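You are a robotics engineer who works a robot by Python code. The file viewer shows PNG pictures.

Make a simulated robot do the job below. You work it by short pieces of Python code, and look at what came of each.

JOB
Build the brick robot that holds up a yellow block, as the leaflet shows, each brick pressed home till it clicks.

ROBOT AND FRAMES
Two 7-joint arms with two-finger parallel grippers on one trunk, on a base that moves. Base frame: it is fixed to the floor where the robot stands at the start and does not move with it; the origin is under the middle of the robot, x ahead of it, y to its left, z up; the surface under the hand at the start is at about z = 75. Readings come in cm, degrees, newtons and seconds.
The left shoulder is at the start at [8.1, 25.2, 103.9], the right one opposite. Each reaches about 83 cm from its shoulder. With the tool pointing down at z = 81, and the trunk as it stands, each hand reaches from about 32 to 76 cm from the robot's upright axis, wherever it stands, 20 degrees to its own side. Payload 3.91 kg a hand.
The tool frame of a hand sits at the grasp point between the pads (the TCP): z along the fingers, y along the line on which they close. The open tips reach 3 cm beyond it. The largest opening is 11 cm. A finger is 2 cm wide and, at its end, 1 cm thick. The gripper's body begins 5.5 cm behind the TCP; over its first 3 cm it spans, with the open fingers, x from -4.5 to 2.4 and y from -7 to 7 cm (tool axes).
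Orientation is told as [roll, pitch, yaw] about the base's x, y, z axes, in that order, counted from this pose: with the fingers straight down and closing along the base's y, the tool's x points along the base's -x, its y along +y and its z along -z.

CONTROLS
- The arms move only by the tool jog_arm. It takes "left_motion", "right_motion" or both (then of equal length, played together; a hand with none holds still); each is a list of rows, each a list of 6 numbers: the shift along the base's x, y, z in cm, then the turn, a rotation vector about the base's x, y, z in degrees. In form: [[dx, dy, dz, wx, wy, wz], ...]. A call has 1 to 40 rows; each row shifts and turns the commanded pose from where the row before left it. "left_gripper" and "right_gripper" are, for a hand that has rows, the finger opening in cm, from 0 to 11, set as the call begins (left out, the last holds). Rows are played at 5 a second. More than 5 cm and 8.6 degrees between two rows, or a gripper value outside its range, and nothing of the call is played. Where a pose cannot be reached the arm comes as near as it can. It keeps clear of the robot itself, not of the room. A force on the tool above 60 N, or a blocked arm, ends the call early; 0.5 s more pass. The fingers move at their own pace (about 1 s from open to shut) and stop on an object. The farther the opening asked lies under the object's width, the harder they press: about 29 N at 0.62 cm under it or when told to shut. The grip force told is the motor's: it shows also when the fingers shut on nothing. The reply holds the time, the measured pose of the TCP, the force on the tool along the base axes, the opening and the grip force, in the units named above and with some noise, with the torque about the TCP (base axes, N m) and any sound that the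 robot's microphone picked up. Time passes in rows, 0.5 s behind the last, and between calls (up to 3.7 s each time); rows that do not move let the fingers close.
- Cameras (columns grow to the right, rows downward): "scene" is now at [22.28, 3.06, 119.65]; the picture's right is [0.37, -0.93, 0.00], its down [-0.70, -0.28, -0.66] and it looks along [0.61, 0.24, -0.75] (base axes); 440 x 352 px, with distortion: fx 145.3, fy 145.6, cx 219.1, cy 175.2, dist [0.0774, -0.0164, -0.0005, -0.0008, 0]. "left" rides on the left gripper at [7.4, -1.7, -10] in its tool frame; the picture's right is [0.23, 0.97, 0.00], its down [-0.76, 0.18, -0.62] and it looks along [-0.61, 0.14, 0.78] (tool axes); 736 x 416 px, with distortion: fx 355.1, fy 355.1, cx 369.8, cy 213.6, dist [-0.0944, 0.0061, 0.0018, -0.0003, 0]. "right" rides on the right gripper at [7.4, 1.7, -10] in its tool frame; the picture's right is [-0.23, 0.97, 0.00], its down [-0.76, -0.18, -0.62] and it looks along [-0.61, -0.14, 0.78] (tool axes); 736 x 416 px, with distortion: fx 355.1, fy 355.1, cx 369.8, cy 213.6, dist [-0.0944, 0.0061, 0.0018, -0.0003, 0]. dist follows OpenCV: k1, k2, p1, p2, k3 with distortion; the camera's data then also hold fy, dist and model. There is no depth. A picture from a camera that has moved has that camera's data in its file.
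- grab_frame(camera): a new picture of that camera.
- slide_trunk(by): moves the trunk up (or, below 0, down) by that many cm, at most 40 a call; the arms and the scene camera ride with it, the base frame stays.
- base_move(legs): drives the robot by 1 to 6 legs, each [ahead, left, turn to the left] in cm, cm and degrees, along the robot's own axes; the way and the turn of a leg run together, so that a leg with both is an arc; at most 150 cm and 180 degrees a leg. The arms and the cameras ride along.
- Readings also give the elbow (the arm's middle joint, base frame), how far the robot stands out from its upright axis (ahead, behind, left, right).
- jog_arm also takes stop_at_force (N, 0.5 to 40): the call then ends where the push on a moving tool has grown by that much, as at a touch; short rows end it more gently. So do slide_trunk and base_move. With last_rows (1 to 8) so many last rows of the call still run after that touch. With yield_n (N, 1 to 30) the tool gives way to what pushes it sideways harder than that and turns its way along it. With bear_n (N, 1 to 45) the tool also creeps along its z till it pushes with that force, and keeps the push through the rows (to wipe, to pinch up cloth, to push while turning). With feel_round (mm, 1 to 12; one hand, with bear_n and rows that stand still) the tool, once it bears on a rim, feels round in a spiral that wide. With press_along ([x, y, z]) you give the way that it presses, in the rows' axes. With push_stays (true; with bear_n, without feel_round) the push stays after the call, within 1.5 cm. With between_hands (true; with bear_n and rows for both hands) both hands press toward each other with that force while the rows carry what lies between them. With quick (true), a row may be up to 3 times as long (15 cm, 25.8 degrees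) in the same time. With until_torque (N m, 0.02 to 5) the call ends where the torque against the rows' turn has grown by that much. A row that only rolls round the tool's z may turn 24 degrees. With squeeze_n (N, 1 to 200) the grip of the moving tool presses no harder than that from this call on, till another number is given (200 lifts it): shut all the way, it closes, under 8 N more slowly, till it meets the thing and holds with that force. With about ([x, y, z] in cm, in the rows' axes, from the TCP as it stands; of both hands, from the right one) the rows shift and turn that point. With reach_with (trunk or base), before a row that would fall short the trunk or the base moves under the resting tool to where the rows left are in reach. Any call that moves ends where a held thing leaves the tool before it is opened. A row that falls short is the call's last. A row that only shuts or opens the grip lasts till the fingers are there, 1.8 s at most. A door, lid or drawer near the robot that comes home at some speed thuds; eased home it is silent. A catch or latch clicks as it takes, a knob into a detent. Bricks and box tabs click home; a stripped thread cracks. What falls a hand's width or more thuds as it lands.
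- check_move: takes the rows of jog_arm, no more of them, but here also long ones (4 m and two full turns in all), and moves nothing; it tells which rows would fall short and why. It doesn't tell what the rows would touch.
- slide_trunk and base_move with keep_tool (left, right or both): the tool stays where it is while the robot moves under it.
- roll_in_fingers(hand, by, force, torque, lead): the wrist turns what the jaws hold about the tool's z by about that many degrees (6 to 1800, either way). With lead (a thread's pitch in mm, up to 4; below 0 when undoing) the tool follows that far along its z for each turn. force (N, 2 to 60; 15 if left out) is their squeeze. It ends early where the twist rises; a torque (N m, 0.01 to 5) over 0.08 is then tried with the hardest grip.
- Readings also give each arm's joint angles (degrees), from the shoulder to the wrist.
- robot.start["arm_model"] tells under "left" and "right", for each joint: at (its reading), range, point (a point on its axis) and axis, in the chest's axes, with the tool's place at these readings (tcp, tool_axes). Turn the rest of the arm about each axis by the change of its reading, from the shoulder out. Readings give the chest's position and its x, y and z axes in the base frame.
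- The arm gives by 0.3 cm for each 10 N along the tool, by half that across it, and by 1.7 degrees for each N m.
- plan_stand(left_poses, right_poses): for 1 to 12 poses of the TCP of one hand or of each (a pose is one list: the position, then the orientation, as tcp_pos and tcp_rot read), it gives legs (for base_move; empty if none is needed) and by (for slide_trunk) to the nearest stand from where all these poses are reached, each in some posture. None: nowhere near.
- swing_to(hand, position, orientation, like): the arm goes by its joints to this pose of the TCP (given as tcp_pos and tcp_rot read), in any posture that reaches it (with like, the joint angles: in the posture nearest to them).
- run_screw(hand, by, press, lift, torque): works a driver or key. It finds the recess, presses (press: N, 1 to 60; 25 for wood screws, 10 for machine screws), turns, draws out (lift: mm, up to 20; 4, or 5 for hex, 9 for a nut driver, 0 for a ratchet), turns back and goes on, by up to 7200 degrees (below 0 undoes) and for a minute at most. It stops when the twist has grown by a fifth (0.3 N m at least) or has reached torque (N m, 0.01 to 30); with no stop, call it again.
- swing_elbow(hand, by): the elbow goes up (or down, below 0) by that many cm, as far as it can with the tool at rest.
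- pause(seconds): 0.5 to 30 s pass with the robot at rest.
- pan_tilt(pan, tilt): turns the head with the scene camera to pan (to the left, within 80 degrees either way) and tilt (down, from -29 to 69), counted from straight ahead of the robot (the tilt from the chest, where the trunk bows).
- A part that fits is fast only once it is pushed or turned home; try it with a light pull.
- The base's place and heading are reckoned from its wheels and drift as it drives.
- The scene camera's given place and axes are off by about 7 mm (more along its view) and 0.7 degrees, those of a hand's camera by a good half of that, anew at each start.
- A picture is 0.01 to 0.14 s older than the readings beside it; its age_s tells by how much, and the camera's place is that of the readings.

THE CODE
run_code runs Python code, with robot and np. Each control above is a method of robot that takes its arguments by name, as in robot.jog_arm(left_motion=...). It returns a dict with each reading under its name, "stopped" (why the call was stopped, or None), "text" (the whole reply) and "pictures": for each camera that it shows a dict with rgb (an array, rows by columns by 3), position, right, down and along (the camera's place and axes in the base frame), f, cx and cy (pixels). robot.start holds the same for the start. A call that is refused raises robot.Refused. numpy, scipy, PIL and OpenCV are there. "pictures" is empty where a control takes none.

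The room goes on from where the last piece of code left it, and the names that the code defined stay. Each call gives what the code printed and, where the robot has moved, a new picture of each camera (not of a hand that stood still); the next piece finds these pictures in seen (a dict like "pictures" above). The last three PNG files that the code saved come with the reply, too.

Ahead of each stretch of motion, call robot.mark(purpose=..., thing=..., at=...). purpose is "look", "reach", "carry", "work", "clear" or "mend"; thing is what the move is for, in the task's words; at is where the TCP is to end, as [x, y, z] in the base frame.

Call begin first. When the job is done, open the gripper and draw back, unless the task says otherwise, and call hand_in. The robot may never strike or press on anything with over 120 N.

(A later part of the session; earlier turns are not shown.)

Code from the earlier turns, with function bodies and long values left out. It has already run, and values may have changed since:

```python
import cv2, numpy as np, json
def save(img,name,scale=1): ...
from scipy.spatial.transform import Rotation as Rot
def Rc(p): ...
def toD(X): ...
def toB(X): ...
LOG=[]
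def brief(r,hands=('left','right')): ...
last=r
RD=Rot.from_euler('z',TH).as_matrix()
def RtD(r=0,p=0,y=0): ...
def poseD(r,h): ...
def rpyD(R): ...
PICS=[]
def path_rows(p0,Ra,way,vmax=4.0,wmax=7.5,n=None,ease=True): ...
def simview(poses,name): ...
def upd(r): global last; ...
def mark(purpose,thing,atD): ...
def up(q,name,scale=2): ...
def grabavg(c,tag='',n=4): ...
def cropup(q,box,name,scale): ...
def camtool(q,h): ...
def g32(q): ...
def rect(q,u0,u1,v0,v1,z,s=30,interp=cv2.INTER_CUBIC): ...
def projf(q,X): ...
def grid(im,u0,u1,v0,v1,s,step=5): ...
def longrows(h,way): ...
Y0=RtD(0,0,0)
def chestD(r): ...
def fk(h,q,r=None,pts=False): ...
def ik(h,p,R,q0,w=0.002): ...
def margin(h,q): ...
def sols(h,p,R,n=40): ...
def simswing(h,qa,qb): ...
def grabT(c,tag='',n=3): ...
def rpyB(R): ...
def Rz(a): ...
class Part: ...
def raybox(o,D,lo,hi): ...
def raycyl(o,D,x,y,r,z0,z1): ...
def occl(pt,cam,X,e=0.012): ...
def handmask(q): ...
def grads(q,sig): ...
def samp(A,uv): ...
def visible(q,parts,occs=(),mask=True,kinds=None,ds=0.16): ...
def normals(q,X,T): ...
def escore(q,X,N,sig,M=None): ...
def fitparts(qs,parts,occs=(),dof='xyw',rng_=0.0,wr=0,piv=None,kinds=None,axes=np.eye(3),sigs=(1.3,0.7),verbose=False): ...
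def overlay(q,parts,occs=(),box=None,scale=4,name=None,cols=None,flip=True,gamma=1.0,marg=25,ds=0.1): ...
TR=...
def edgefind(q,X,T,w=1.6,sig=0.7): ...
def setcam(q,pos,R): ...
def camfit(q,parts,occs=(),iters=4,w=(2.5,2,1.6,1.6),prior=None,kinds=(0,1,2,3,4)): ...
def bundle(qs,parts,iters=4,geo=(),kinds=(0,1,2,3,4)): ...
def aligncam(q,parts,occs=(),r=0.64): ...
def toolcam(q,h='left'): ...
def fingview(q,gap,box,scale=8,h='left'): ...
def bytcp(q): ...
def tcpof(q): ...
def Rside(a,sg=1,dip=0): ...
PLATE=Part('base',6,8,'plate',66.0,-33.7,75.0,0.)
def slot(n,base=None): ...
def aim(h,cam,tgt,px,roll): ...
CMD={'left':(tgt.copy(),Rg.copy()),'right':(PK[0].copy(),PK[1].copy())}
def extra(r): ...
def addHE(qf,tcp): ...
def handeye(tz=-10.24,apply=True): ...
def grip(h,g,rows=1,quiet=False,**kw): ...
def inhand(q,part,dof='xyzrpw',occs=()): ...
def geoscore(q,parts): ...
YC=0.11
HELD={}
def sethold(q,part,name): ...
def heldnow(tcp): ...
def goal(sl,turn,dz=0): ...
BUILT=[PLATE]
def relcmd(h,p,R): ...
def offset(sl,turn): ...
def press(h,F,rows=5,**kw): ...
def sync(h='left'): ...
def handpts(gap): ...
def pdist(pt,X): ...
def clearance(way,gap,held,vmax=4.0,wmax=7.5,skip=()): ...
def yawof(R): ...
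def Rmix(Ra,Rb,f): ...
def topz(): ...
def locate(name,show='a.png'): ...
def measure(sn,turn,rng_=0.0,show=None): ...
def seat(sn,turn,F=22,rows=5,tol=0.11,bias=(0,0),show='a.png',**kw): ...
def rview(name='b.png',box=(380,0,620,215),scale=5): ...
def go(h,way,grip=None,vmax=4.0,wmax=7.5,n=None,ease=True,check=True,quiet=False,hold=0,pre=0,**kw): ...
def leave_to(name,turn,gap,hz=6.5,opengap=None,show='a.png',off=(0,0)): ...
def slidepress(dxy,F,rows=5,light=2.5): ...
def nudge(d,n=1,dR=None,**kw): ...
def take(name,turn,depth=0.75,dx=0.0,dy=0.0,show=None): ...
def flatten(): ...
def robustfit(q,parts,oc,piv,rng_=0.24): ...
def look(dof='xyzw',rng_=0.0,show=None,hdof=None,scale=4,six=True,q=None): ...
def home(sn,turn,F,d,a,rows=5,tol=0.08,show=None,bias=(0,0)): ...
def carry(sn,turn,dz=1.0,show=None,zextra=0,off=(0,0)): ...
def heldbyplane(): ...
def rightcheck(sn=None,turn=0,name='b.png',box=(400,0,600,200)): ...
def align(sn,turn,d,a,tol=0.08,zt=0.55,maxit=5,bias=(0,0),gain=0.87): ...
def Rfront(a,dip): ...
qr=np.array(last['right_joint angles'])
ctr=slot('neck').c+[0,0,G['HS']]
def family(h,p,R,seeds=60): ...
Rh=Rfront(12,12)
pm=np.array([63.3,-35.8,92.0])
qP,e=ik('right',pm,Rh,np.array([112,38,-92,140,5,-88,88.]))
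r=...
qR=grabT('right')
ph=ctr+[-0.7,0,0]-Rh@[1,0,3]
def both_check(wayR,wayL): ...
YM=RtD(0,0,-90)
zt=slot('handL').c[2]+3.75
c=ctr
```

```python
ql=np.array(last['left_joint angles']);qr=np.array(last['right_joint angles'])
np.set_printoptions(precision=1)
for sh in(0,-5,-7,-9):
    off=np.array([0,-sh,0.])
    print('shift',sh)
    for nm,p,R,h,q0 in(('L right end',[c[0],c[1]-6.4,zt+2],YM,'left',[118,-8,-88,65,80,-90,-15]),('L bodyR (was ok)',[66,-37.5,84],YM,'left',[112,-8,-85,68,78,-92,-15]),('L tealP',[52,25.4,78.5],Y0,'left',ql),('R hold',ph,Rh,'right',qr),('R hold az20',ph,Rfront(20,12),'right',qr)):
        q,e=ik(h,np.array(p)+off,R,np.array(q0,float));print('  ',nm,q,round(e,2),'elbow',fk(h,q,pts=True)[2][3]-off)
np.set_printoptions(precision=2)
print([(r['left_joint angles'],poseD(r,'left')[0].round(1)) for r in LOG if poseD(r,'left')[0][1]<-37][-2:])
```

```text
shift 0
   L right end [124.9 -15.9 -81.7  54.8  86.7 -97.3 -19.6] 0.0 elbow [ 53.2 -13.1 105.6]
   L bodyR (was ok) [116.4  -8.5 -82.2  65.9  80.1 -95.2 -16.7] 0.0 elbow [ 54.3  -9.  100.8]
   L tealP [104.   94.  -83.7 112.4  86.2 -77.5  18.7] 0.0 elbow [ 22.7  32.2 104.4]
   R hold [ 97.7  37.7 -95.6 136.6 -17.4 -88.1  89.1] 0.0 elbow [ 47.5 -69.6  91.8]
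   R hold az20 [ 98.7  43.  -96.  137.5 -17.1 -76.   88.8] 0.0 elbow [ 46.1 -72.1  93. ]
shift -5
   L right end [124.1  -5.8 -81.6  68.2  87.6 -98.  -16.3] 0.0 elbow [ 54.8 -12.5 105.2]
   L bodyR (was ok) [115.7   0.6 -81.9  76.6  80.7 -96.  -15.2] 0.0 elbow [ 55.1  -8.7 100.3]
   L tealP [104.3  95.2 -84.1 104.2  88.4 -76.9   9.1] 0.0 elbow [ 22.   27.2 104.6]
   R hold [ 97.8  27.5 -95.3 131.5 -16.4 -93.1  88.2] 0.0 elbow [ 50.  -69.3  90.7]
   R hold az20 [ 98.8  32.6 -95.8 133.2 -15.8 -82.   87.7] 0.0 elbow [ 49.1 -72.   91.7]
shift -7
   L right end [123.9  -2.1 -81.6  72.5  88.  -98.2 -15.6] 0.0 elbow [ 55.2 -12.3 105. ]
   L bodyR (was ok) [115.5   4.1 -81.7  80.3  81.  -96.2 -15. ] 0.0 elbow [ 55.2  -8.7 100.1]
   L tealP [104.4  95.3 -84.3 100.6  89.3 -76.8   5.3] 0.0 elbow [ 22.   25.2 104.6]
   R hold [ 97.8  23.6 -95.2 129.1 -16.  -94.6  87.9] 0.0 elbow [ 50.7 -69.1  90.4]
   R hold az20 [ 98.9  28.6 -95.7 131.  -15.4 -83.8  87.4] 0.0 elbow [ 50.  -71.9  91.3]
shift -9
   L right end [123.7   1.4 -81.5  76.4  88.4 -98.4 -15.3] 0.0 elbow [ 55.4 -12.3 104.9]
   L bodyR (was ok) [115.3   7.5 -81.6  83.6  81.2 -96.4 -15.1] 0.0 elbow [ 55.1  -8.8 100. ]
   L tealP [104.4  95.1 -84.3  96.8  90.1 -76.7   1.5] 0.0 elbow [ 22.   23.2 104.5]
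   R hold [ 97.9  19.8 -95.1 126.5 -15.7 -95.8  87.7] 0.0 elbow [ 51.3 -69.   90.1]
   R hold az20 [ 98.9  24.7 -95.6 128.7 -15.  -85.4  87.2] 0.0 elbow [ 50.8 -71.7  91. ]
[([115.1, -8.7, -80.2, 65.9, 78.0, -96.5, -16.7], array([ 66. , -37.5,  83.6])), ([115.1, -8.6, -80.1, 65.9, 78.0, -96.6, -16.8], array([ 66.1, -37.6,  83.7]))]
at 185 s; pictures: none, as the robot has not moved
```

```python
mark('reach',"the orange plate's right end (room for the left arm)",poseD(last,'left')[0])
r=upd(robot.base_move(legs=[[0,-6.0,0]],keep_tool='both'));brief(r);extra(r);print(toD(r['chest position']),r['robot x, y, heading'])
sync('left');sync('right')
locate('greyC')
for dzr,dzl in((0,0),(2.56,1.92)):
    print(both_check([(ph+[0,0,dzr],Rh)],[([52,7.4,86],Y0),([c[0],c[1]+20,zt+dzl+3],YM),([c[0],c[1]+6.4,zt+dzl+2],YM),([c[0],c[1]+6.4,zt+dzl],YM),([c[0],c[1]+6.4,zt+dzl+5],YM),([c[0],c[1]-6.4,zt+dzl+5],YM),([c[0],c[1]-6.4,zt+dzl-1],YM)]))
```

```text
t=187.4 stopped=None
 left: D[51.74  7.37 81.76] rot[-0.3, 0.6, 18.6] F[0.8, -0.7, 0.5] T[-0.03, 0.03, 0.04] gap 4.1 grip 0.1 q[105.7, 86.1, -78.3, 128.3, 85.9, -86.4, 38.6]
 right: D[ 63.31 -35.77  91.98] rot[-0.4, -78.0, 34.6] F[-0.4, -1.2, 0.6] T[-0.01, 0.0, -0.01] gap 0.48 grip 0.1 q[103.8, 26.6, -90.0, 134.8, -7.3, -96.3, 85.1]
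[[ 20.59 -32.51 105.23]] [25.23, -24.84, 22.6]
  tray shift [-0.02 -0.05 -0.01] score 7.5; greyC own shift [-0.  0.  0.] 0.0 score 5.0 n 306 -> [51.65  7.44 75.25] -3.1
every row is in reach
every row is in reach
at 187 s; pictures: scene, a.png
```

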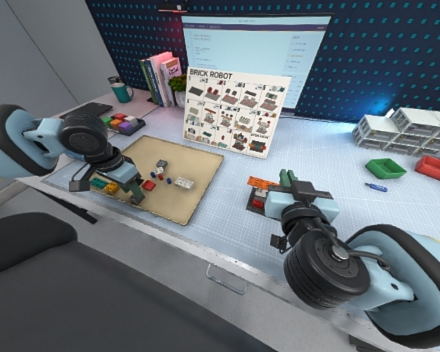

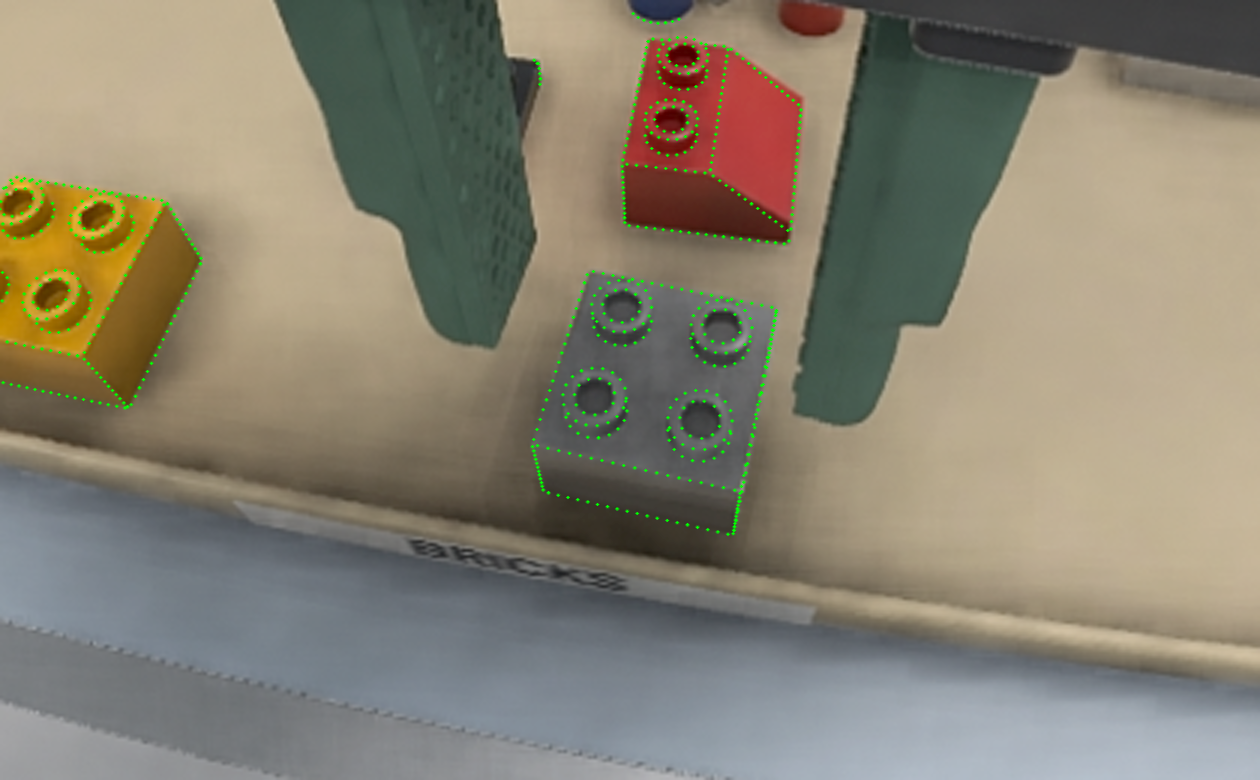

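```python
mark('reach','orange 2x10 plate (hold it down)',ph)
go('right',[(ph+[0,0,1.1],Rh)],vmax=1.2,stop_at_force=5)
print(toD(last['right_elbow']),last['right_joint angles'])
qR=bytcp(grabT('right','hold'))
cp=[p.copy() for p in BUILT];print(fitparts(qR,cp,[],'xyz',rng_=0.5,sigs=(2.0,1.3)),cp[-1].c-BUILT[-1].c);print(fitparts(qR,cp,[],'xyzrpw',piv=ctr),cp[-1].c-BUILT[-1].c,Rot.from_matrix(cp[0].R).as_euler('xyz',degrees=True))
overlay(qR,cp,box=(130,0,620,260),scale=3,name='a.png')
save(fingview(qR,0.55,(300,120,440,240),8,'right'),'b.png')
p,R=qR['tcp'];print('tip edge in model',cp[-1].R.T@(p+R@[1,0,3]-cp[-1].c))
```

```text
t=189.7 right at [ 62.94 -35.01  87.68] rpy [ -0.7 -77.9  12.8] err [ 0.02 -0.01 -0.03] F(D)[-0.63  1.12  0.3 ] gap 0.48 grip 0.1 elbow z 91.33
[[ 50.77 -69.42  91.33]] [99.5, 25.4, -94.8, 131.5, -14.4, -94.8, 87.6]
(np.float64(7.628172561401544), 845) [ 0.18 -0.13  0.27]
(np.float64(9.555994540481814), 850) [ 0.19 -0.14  0.27] [ 0.2   0.48 -0.22]
tip edge in model [-0.88  0.13  1.87]
at 190 s; pictures: scene, right, a.png, b.png
```

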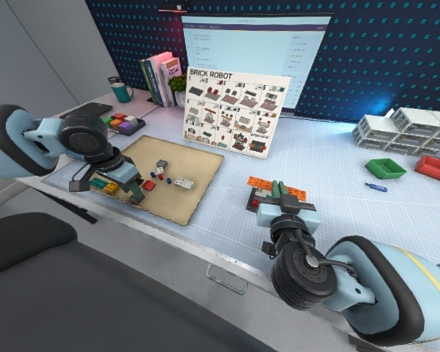

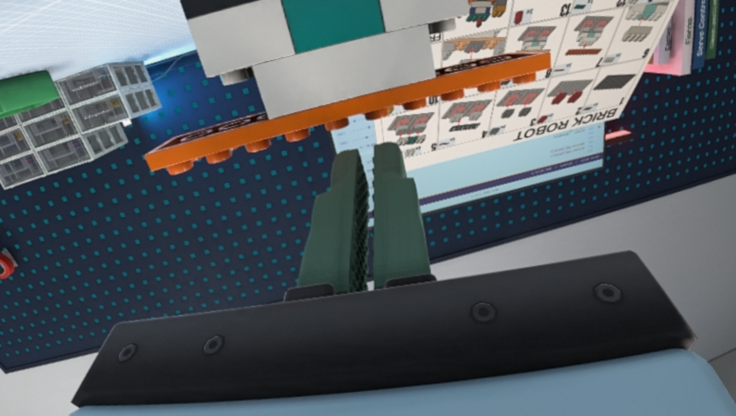

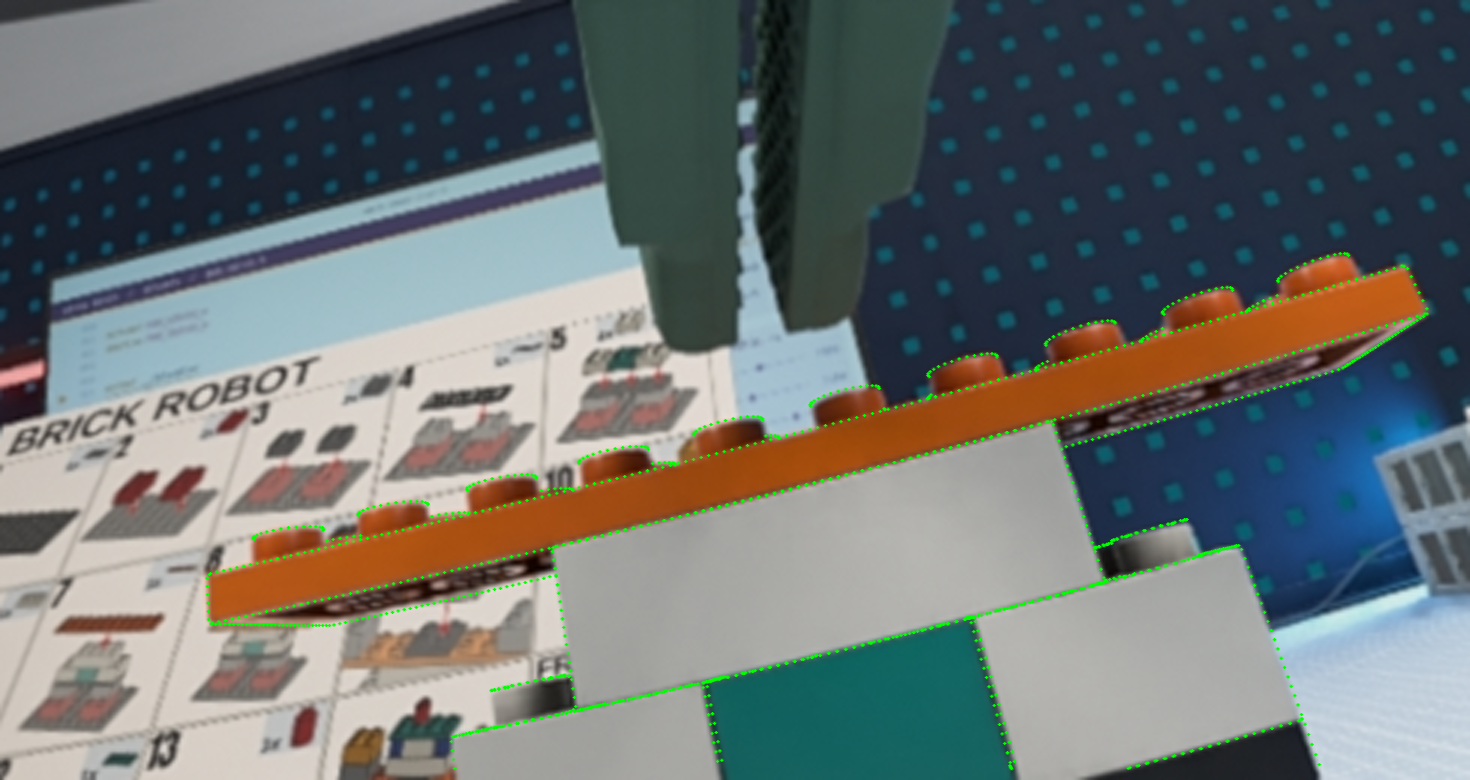

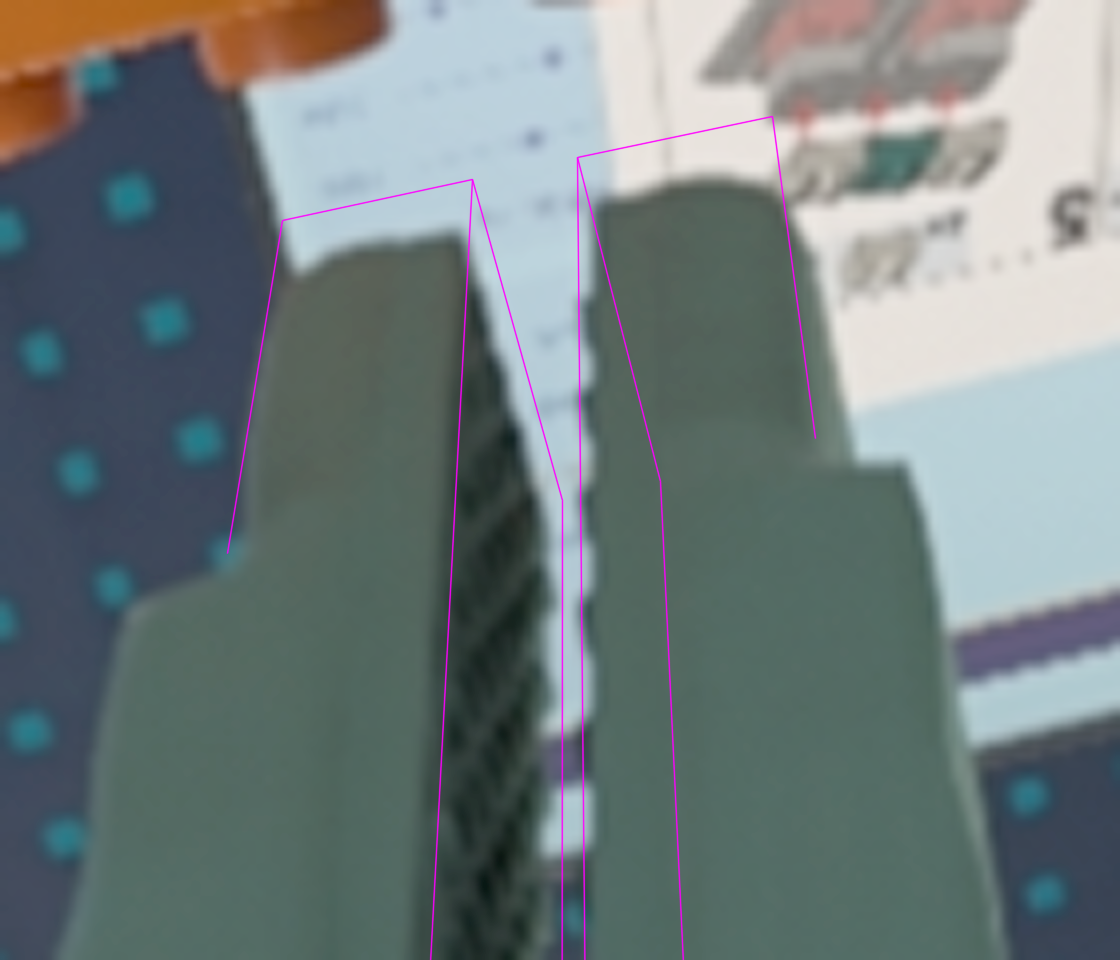

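```python
sync('right');p0=CMD['right'][0]
mark('work','orange 2x10 plate (hold it down)',p0+[0.5,-0.1,-1.1])
r=go('right',[(p0+[0.5,-0.1,-0.5],None),(p0+[0.5,-0.1,-0.9],None)],n=2,ease=False,stop_at_force=4)
z0=poseD(last,'right')[0]
r=upd(robot.jog_arm(right_motion=[[0.]*6]*5,bear_n=13,press_along=[0,0,-1],push_stays=True))
print(poseD(r,'right')[0]-z0,toD(r['right_ft_force']),r.get('right_mean force'),r['stopped']);extra(r)
qR=grabT('right','hold');save(np.ascontiguousarray(qR['rgb'][0:260,130:620][::-1,::-1]),'a.png',3)
```

```text
t=190.5 right at [ 63.43 -35.17  86.71] rpy [ -0.4 -78.   12.5] err [-0.01 -0.07 -0.07] F(D)[-0.74  1.38 -0.1 ] gap 0.48 grip 0.1 elbow z 91.08
[ 0.07  0.1  -0.06] [[-0.32 -1.6  12.6 ]] [0.47, -0.93, 9.39] None
at 192 s; pictures: scene, right, a.png
```

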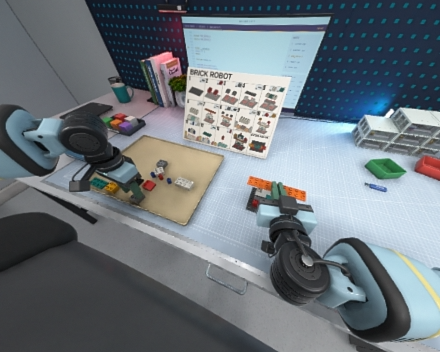

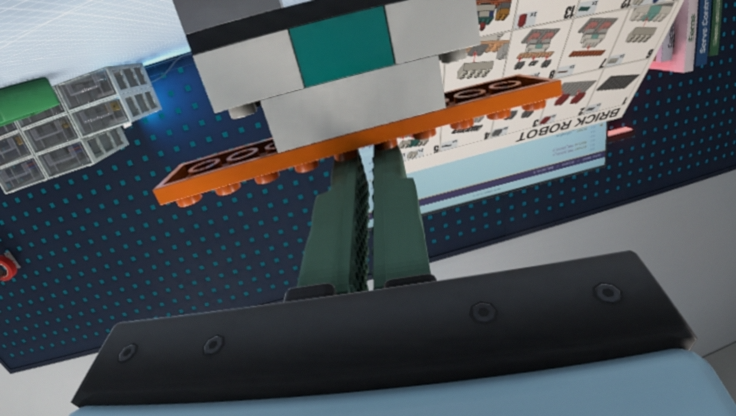

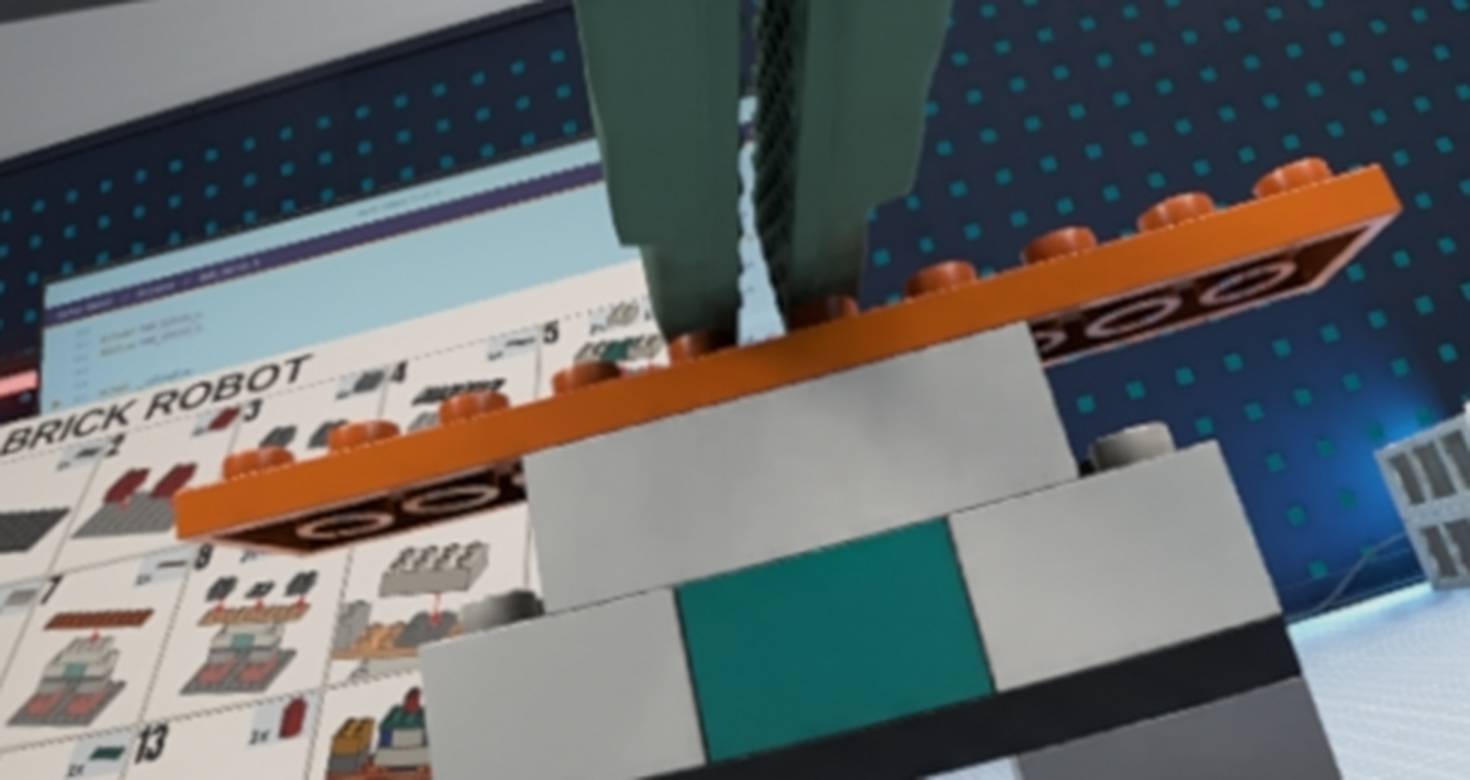

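```python
class Box(Part):
    def __init__(s,c,R,a,b,h): s.c=np.array(c,float);s.R=R;s.a,s.b,s._h=a,b,h;s.kind='box';s.name='box'
    @property
    def h(s): return s._h
    def half(s): return s.a,s.b
    def studs(s): return np.zeros((0,2))
def rightboxes():
    p,R=poseD(last,'right');Rb=np.stack([R[:,2],R[:,1],-R[:,0]],1)
    return [Box(p+R@[1.1,0,1.6],Rb,1.55,1.45,2.2),Box(p+R@[1.1,0,-2.6],Rb,2.95,2.3,2.2),Box(p+R@[2.4,0,-8.5],Rb,3,6.8,4.8),Box(p+R@[2.4,0,-8.5],Rb,3,2.2,6.9)]
def clearance(way,gap,held,vmax=4.0,wmax=7.5,skip=()):
    p,R=CMD['left'];rows=np.array(path_rows(p,R,way,vmax,wmax));H=handpts(gap)
    if held:
        a,b=HELD['part'].half();H=np.vstack([H,np.array([(x,y,0) for x in np.linspace(-a,a,5) for y in np.linspace(-b,b,11)])@HELD['Rr'].T+HELD['o']])
    out=[];obs=[x for x in list(TR.values())+BUILT+rightboxes() if x not in skip]
    for r_ in rows:
        m=[]
        for k in range(3):
            p=p+RD.T@r_[:3]/3;R=Rot.from_rotvec(np.radians(RD.T@r_[3:]/3)).as_matrix()@R;X=H@R.T+p;m.append(min(pdist(o,X) for o in obs))
        out.append(min(m))
    return np.array(out)
def look(dof='xyzw',rng_=0.0,show=None,hdof=None,scale=4,six=True,q=None):
    q=q or bytcp(grabT('left','build'));hb=heldnow(q['tcp']) if HELD else None;oc=([hb] if hb else [])+rightboxes()
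    flatten();c0=BUILT[-1].c.copy();y0=PLATE.yaw
    s=robustfit(q,BUILT,oc,BUILT[-1].c.copy(),max(rng_,0.24));c4=BUILT[-1].c.copy()
    if six: s=fitparts(q,BUILT,oc,'xyzrpw',piv=BUILT[-1].c,sigs=(0.8,0.7))
    print('  model',PLATE.c,'top moved',BUILT[-1].c-c0,'rpy',Rot.from_matrix(PLATE.R).as_euler('xyz',degrees=True),'6-4',BUILT[-1].c-c4,'score',round(s[0],1),s[1],'| right F',toD(last['right_ft_force'])[0])
    sh=[hb] if hb else []
    if hb and hdof:
        x=hb.copy();s=fitparts(q,[x],BUILT,hdof);sh=[x];q['heldfit']=x
    if show: overlay(q,BUILT+sh,rightboxes(),name=show,scale=scale,cols=[(0,255,0)]*len(BUILT)+[(0,255,255)],gamma=0.75,ds=0.14)
    return q
take('greyC',0);op=heldbyplane();HELD['o']=op
d,a=carry('handR',-90,dz=1.0,zextra=3.0,show='a.png')
qR=grabT('right','hold');save(np.ascontiguousarray(qR['rgb'][0:280,80:620][::-1,::-1]),'b.png',3)
```

```text
t=193.2 left at [51.44  7.37 79.11] rpy [ 0.   0.1 -2.8] err [-0.21  0.03  0.11] F(D)[-0.13  0.48 -0.9 ] gap 4.1 grip 0.1 elbow z 102.7
t=193.7 left grip-> gap 3.0 force 28.7 at [51.47  7.4  79.13] rpy [ 0.1  0.  -2.9] F(D)[-0.5   0.09 -0.2 ] stop=None
  held greyC o [-0.21  0.13  3.88] dz fit 0.0 rel [0.49 0.   0.1 ] score 5.1
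floor z 75.37 75.335 own 75.255 (np.float64(9.119387796010232), 361) o by plane [-0.16  0.12  3.79] now [-0.21  0.13  3.88]
clear [ 2.3  2.3  3.3  4.8  7.2  8.8  9.3 10.1  9.9  8.   4.9  2.8  1.5  1.2  1.1  1.1  1.1  0.6]
t=198.4 left at [ 66.32 -40.55  89.29] rpy [ -0.1   0.1 -89.8] err [ 0.18  0.13 -0.07] F(D)[ 0.46 -0.19  0.3 ] gap 3.0 grip 29.1 elbow z 105.78
  model [ 66.51 -34.48  74.83] top moved [ 0.24 -0.05 -0.14] rpy [-0.03  0.07 -0.3 ] 6-4 [ 0. -0. -0.] score 9.5 483 | right F [-0.84 -0.2  12.4 ]
  brick - slot: [-0.06  0.18  1.07] turn [0.13 0.14 0.04]
at 198 s; pictures: scene, left, a.png, b.png
```

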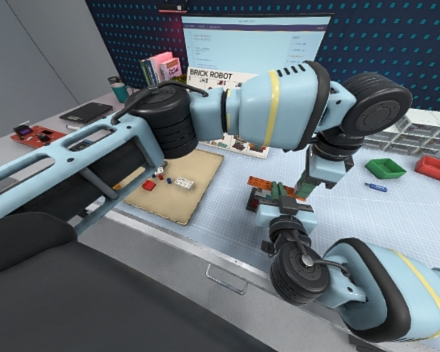

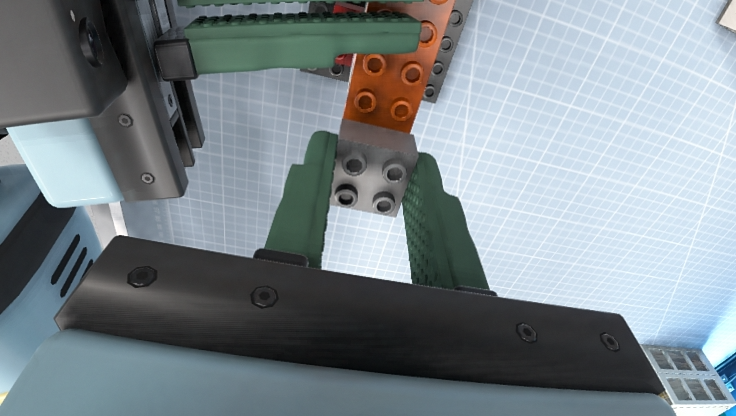

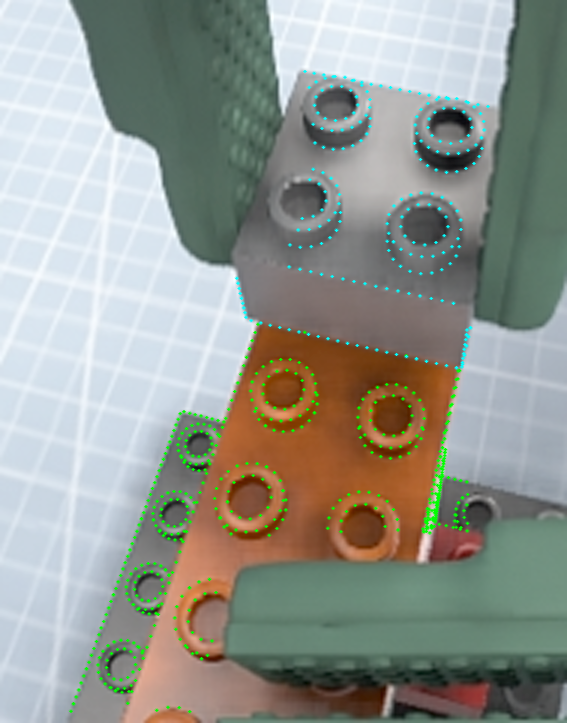

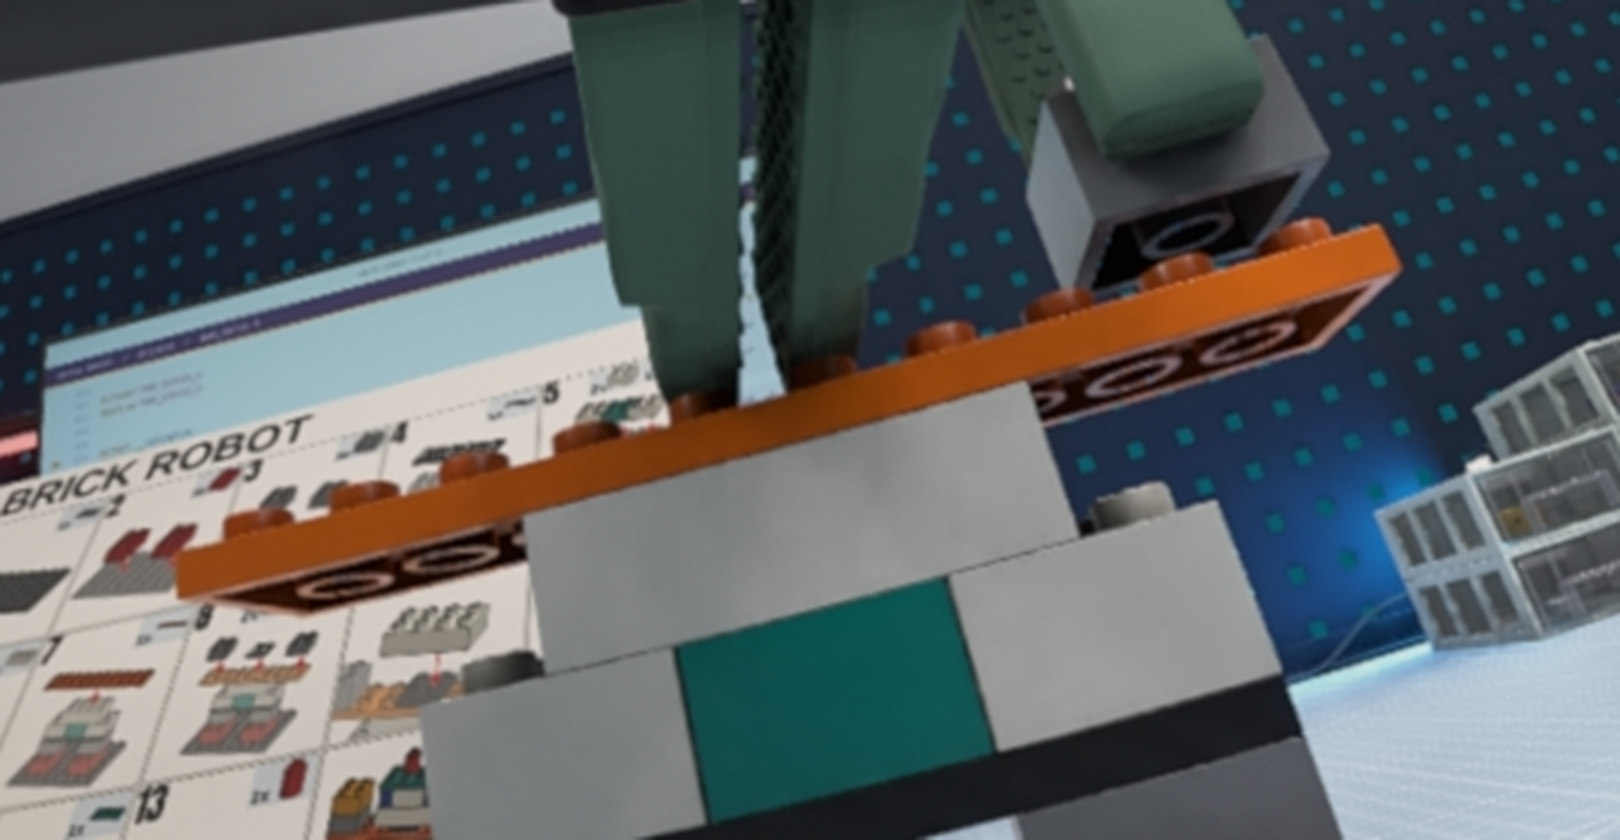

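```python
def leftboxes():
    p,R=poseD(last,'left');g=last['left_finger_gap']+0.1;Rb=np.stack([R[:,0],-R[:,1],-R[:,2]],1);out=[]
    for sg in(1,-1):
        out+=[Box(p+R@[0,YC+sg*(g/2+0.55),3.1],Rb,1.12,0.6,3.0),Box(p+R@[0,YC+sg*(g/2+1.0),0.4],Rb,1.12,1.05,6)]
    return out
def rightcam(rng_=0.4):
    q=bytcp(grabT('right','side'));hb=heldnow(poseD(last,'left')) if HELD else None;oc=([hb] if hb else [])+leftboxes()
    if 'RCT' in globals(): p,R=q['tcp'];setcam(q,p+R@RCT[0],R@RCT[1])
    cp=[p.copy() for p in BUILT];a0=cp[0].copy();piv=BUILT[-1].c.copy()
    best=None
    for dz in(0,0.25,-0.25):
        cq=[p.copy() for p in BUILT]
        for p in cq: p.c=p.c+[0,0,dz]
        s=fitparts(q,cq,oc,'xyz',rng_=rng_,sigs=(2.0,1.3),piv=piv)
        if best is None or s[0]>best[0]: best=(s[0],cq)
    cp=best[1];s=fitparts(q,cp,oc,'xyzrpw',sigs=(1.0,0.7),piv=piv)
    Rm=cp[0].R@a0.R.T;t=cp[0].c-Rm@a0.c;setcam(q,Rm.T@(q['position']-t),Rm.T@Rc(q))
    p,R=q['tcp'];globals()['RCT']=(R.T@(q['position']-p),R.T@Rc(q))
    print('  right cam: mount',RCT[0],'score',round(s[0],1),s[1]);return q
def stereo(sn,turn,name='b.png',apply=True,scale=3):
    qL=bytcp([p for p in PICS if p['cam']=='left'][-1]);qR=rightcam();p,R=qL['tcp'];hb=heldnow(qL['tcp']);x=hb.copy()
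    v=x.c+[0,0,x.h]-qL['position'];v/=np.linalg.norm(v);ax=np.stack([v,np.cross([0,0,1],v),[0,0,1]],1)
    s=fitparts(qR,[x],BUILT+leftboxes(),'x',axes=ax,sigs=(1.0,0.7))
    y=x.copy();s2=fitparts(qR,[y],BUILT+leftboxes(),'yz',sigs=(0.7,))
    print('  stereo: along the left view by',round((x.c-hb.c)@v,3),'-> shift',x.c-hb.c,'score',round(s[0],1),s[1],'rest',y.c-x.c)
    if apply: HELD['o']=R.T@(x.c-p)
    if name: overlay(qR,BUILT+[x],leftboxes(),name=name,scale=scale,cols=[(0,255,0)]*len(BUILT)+[(0,255,255)],ds=0.2)
    return offset(slot(sn),turn)
d,a=stereo('handR',-90)
```

```text
right cam: mount [ 7.83  1.95 -9.93] score 10.0 789
  stereo: along the left view by 0.062 -> shift [ 0.01 -0.03 -0.05] score 8.1 114 rest [ 0.   -0.01  0.03]
  brick - slot: [-0.06  0.14  1.01] turn [0.13 0.14 0.04]
at 198 s; pictures: b.png
```

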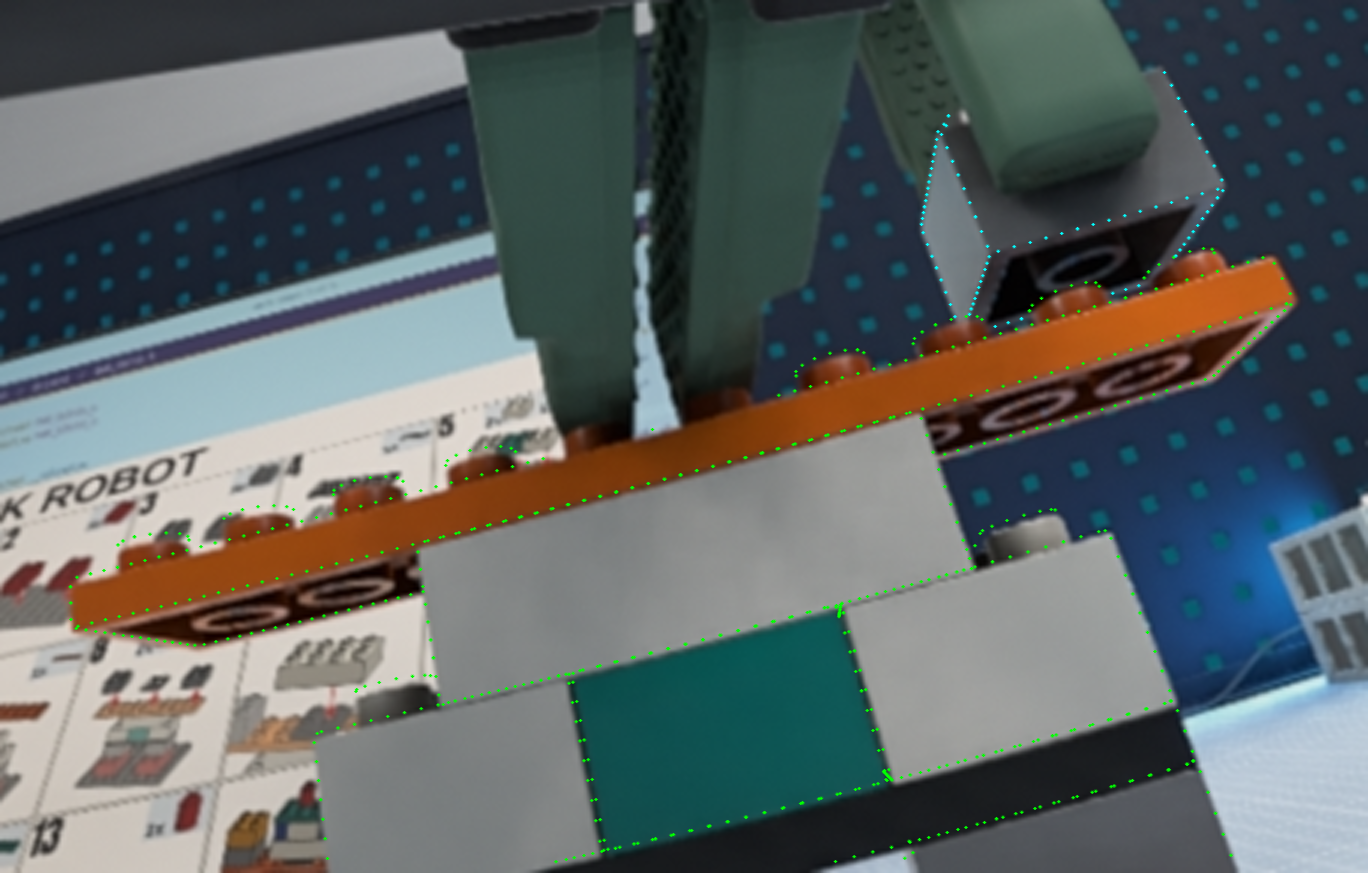

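```python
h,d,a=home('handR',-90,13,d,a,rows=5,tol=0.055)
stereo('handR',-90,apply=False);
```

```text
model [ 66.44 -34.48  74.98] top moved [-0.08  0.    0.15] rpy [-0.06  0.03 -0.25] 6-4 [-0.    0.    0.01] score 9.6 471 | right F [-0.37 -0.93 11.5 ]
  brick - slot: [-0.02 -0.05  0.4 ] turn [0.16 0.07 0.01]
   asked [ 0.05 -0.12 -0.46] [0. 0. 0.] got [ 0.04 -0.19 -0.61]
t=200.5 press 13: moved [-0.01 -0.04 -0.53] at [ 66.27 -40.77  88.3 ] rpy [  0.2   0.1 -89.8] F(D)[-1.09  0.23 13.1 ] mean [0.03, 0.27, 8.29] T(D)[0.02 0.   0.02] gap 3.0 stop=None
  >> heard: click
  model [ 66.41 -34.5   74.93] top moved [-0.02 -0.04 -0.05] rpy [ 0.1   0.09 -0.22] 6-4 [ 0.01 -0.01 -0.01] score 9.4 442 | right F [ 1.83 -1.06 13.1 ]
  brick - slot: [ 0.01 -0.05 -0.06] turn [ 0.   -0.19  0.03]
  right cam: mount [  7.93   2.03 -10.07] score 10.1 766
  stereo: along the left view by 0.095 -> shift [ 0.01 -0.05 -0.08] score 8.2 53 rest [ 0.   -0.01  0.02]
  brick - slot: [ 0.01 -0.05 -0.06] turn [ 0.   -0.19  0.03]
at 201 s; pictures: scene, left, b.png
```

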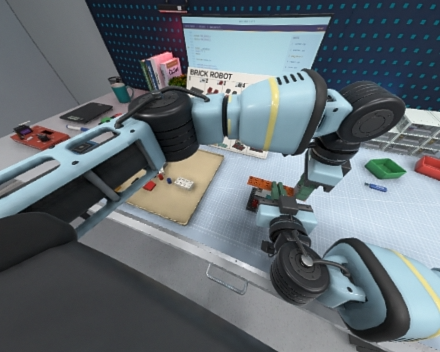

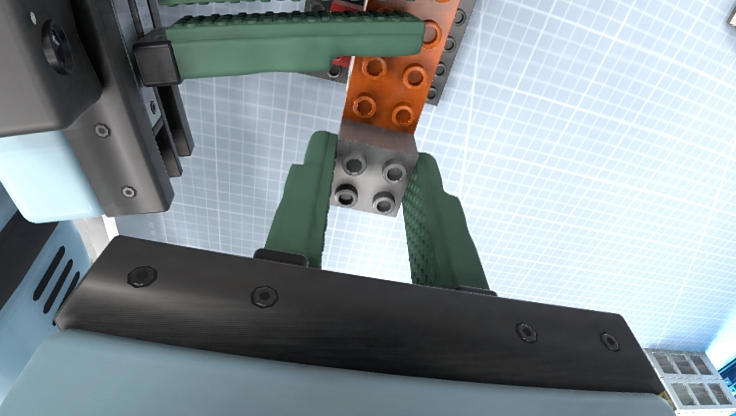

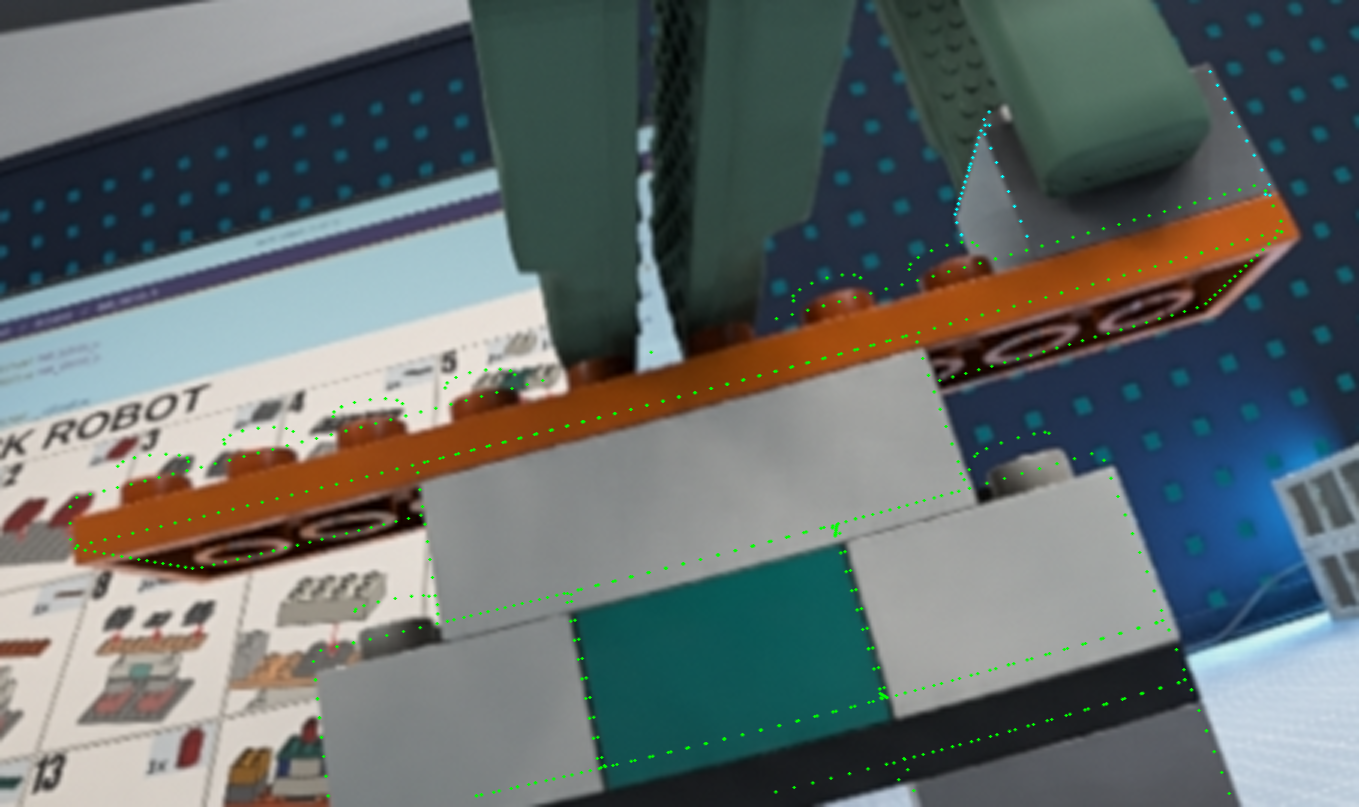

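```python
qs=[p for p in PICS if p['cam']=='right'][-2:]
for q0 in qs:
    q=bytcp(q0);p,R=q['tcp'];print(p,rpyD(R))
W=np.eye(2,3,dtype=np.float32)
for nm,(y0,y1,x0,x1) in dict(body=(20,100,270,420),orangeL=(70,125,440,570),orangeR=(150,200,215,280)).items():
    W=np.eye(2,3,dtype=np.float32);cv2.findTransformECC(g32(qs[0])[y0:y1,x0:x1],g32(qs[1])[y0:y1,x0:x1],W,cv2.MOTION_TRANSLATION);print(nm,W[:,2])
q=bytcp(qs[1]);cp=[p.copy() for p in BUILT]+[slot('handR')];oc=leftboxes()
print(fitparts(q,cp,oc,'xyz',rng_=0.4,sigs=(2.5,1.3)),fitparts(q,cp,oc,'xyzrpw',sigs=(1.3,1.0,0.7),piv=ctr),cp[-2].c-BUILT[-1].c)
overlay(q,cp,oc,name='a.png',scale=3,ds=0.2);
```

```text
[ 63.51 -35.06  86.64] [  1.1 -79.3  11.2]
[ 63.51 -35.07  86.63] [  1.1 -79.4  11.1]
body [0.2  0.12]
orangeL [-0.06  0.04]
orangeR [-2.83  0.62]
(np.float64(3.621677737059048), 793) (np.float64(4.831081567951882), 787) [ 0.16 -0.09 -0.2 ]
at 201 s; pictures: a.png
```

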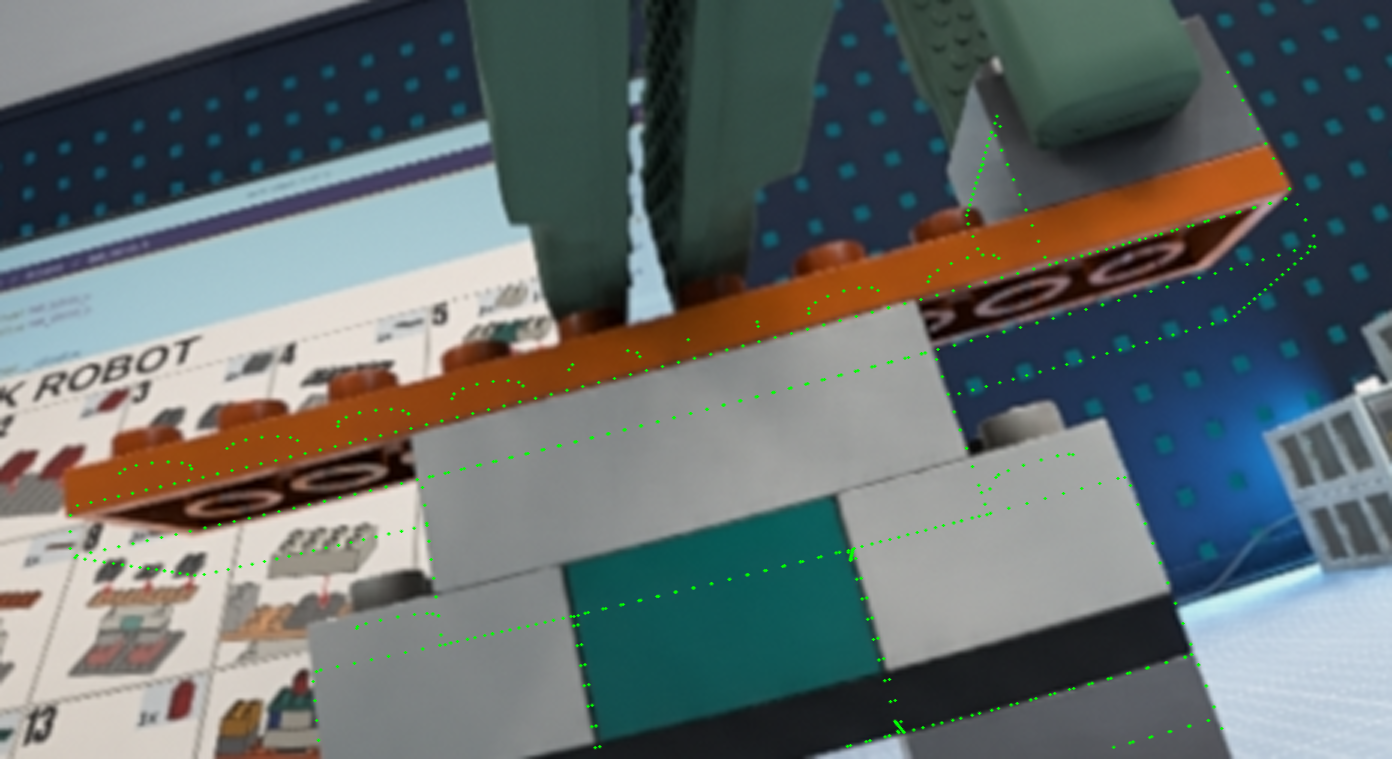

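```python
print([np.linalg.det(p.R).round(4) for p in BUILT],[np.abs(p.c-slot(p.name).c).max().round(4) for p in BUILT[1:]])
q=bytcp(qs[1]);p,R=q['tcp'];setcam(q,p+R@RCT[0],R@RCT[1]);oc=leftboxes()+[slot('handR')]
X,T,K=visible(q,BUILT,oc);print(escore(q,X,normals(q,X,T),0.7))
cp=[p.copy() for p in BUILT];print([np.abs(a.c-b.c).max() for a,b in zip(cp,BUILT)][:3])
for i in range(2): print(fitparts(q,cp,oc,'xyz',sigs=(3,2,1.3)),fitparts(q,cp,oc,'xyzrpw',sigs=(1.3,1.0,0.7),piv=ctr),cp[-1].c-BUILT[-1].c,np.degrees(Rot.from_matrix(cp[0].R@BUILT[0].R.T).as_rotvec()))
X,T,K=visible(q,cp,oc);print(escore(q,X,normals(q,X,T),0.7))
overlay(q,cp,oc,name='a.png',scale=3,ds=0.2);
print(PLATE.R@PLATE.R.T)
```

```text
[np.float64(0.9994), np.float64(0.9994), np.float64(0.9994), np.float64(0.9994), np.float64(0.9994), np.float64(0.9994), np.float64(0.9994), np.float64(0.9994), np.float64(0.9994), np.float64(0.9994), np.float64(0.9994)] [np.float64(0.0), np.float64(0.0), np.float64(0.0), np.float64(0.0), np.float64(0.0), np.float64(0.0), np.float64(0.0), np.float64(0.0), np.float64(0.0), np.float64(0.0)]
2.5621550188332534
[np.float64(0.0), np.float64(0.0), np.float64(0.0)]
(np.float64(8.277946387024796), 762) (np.float64(10.088355328626642), 766) [-0.06 -0.05 -0.23] [ 0.   -0.01  0.01]
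(np.float64(8.277121234719958), 762) (np.float64(10.087296478594313), 766) [-0.06 -0.05 -0.23] [ 0.   -0.01 -0.  ]
10.096608647180668
[[1. 0. 0.]
 [0. 1. 0.]
 [0. 0. 1.]]
at 201 s; pictures: a.png
```

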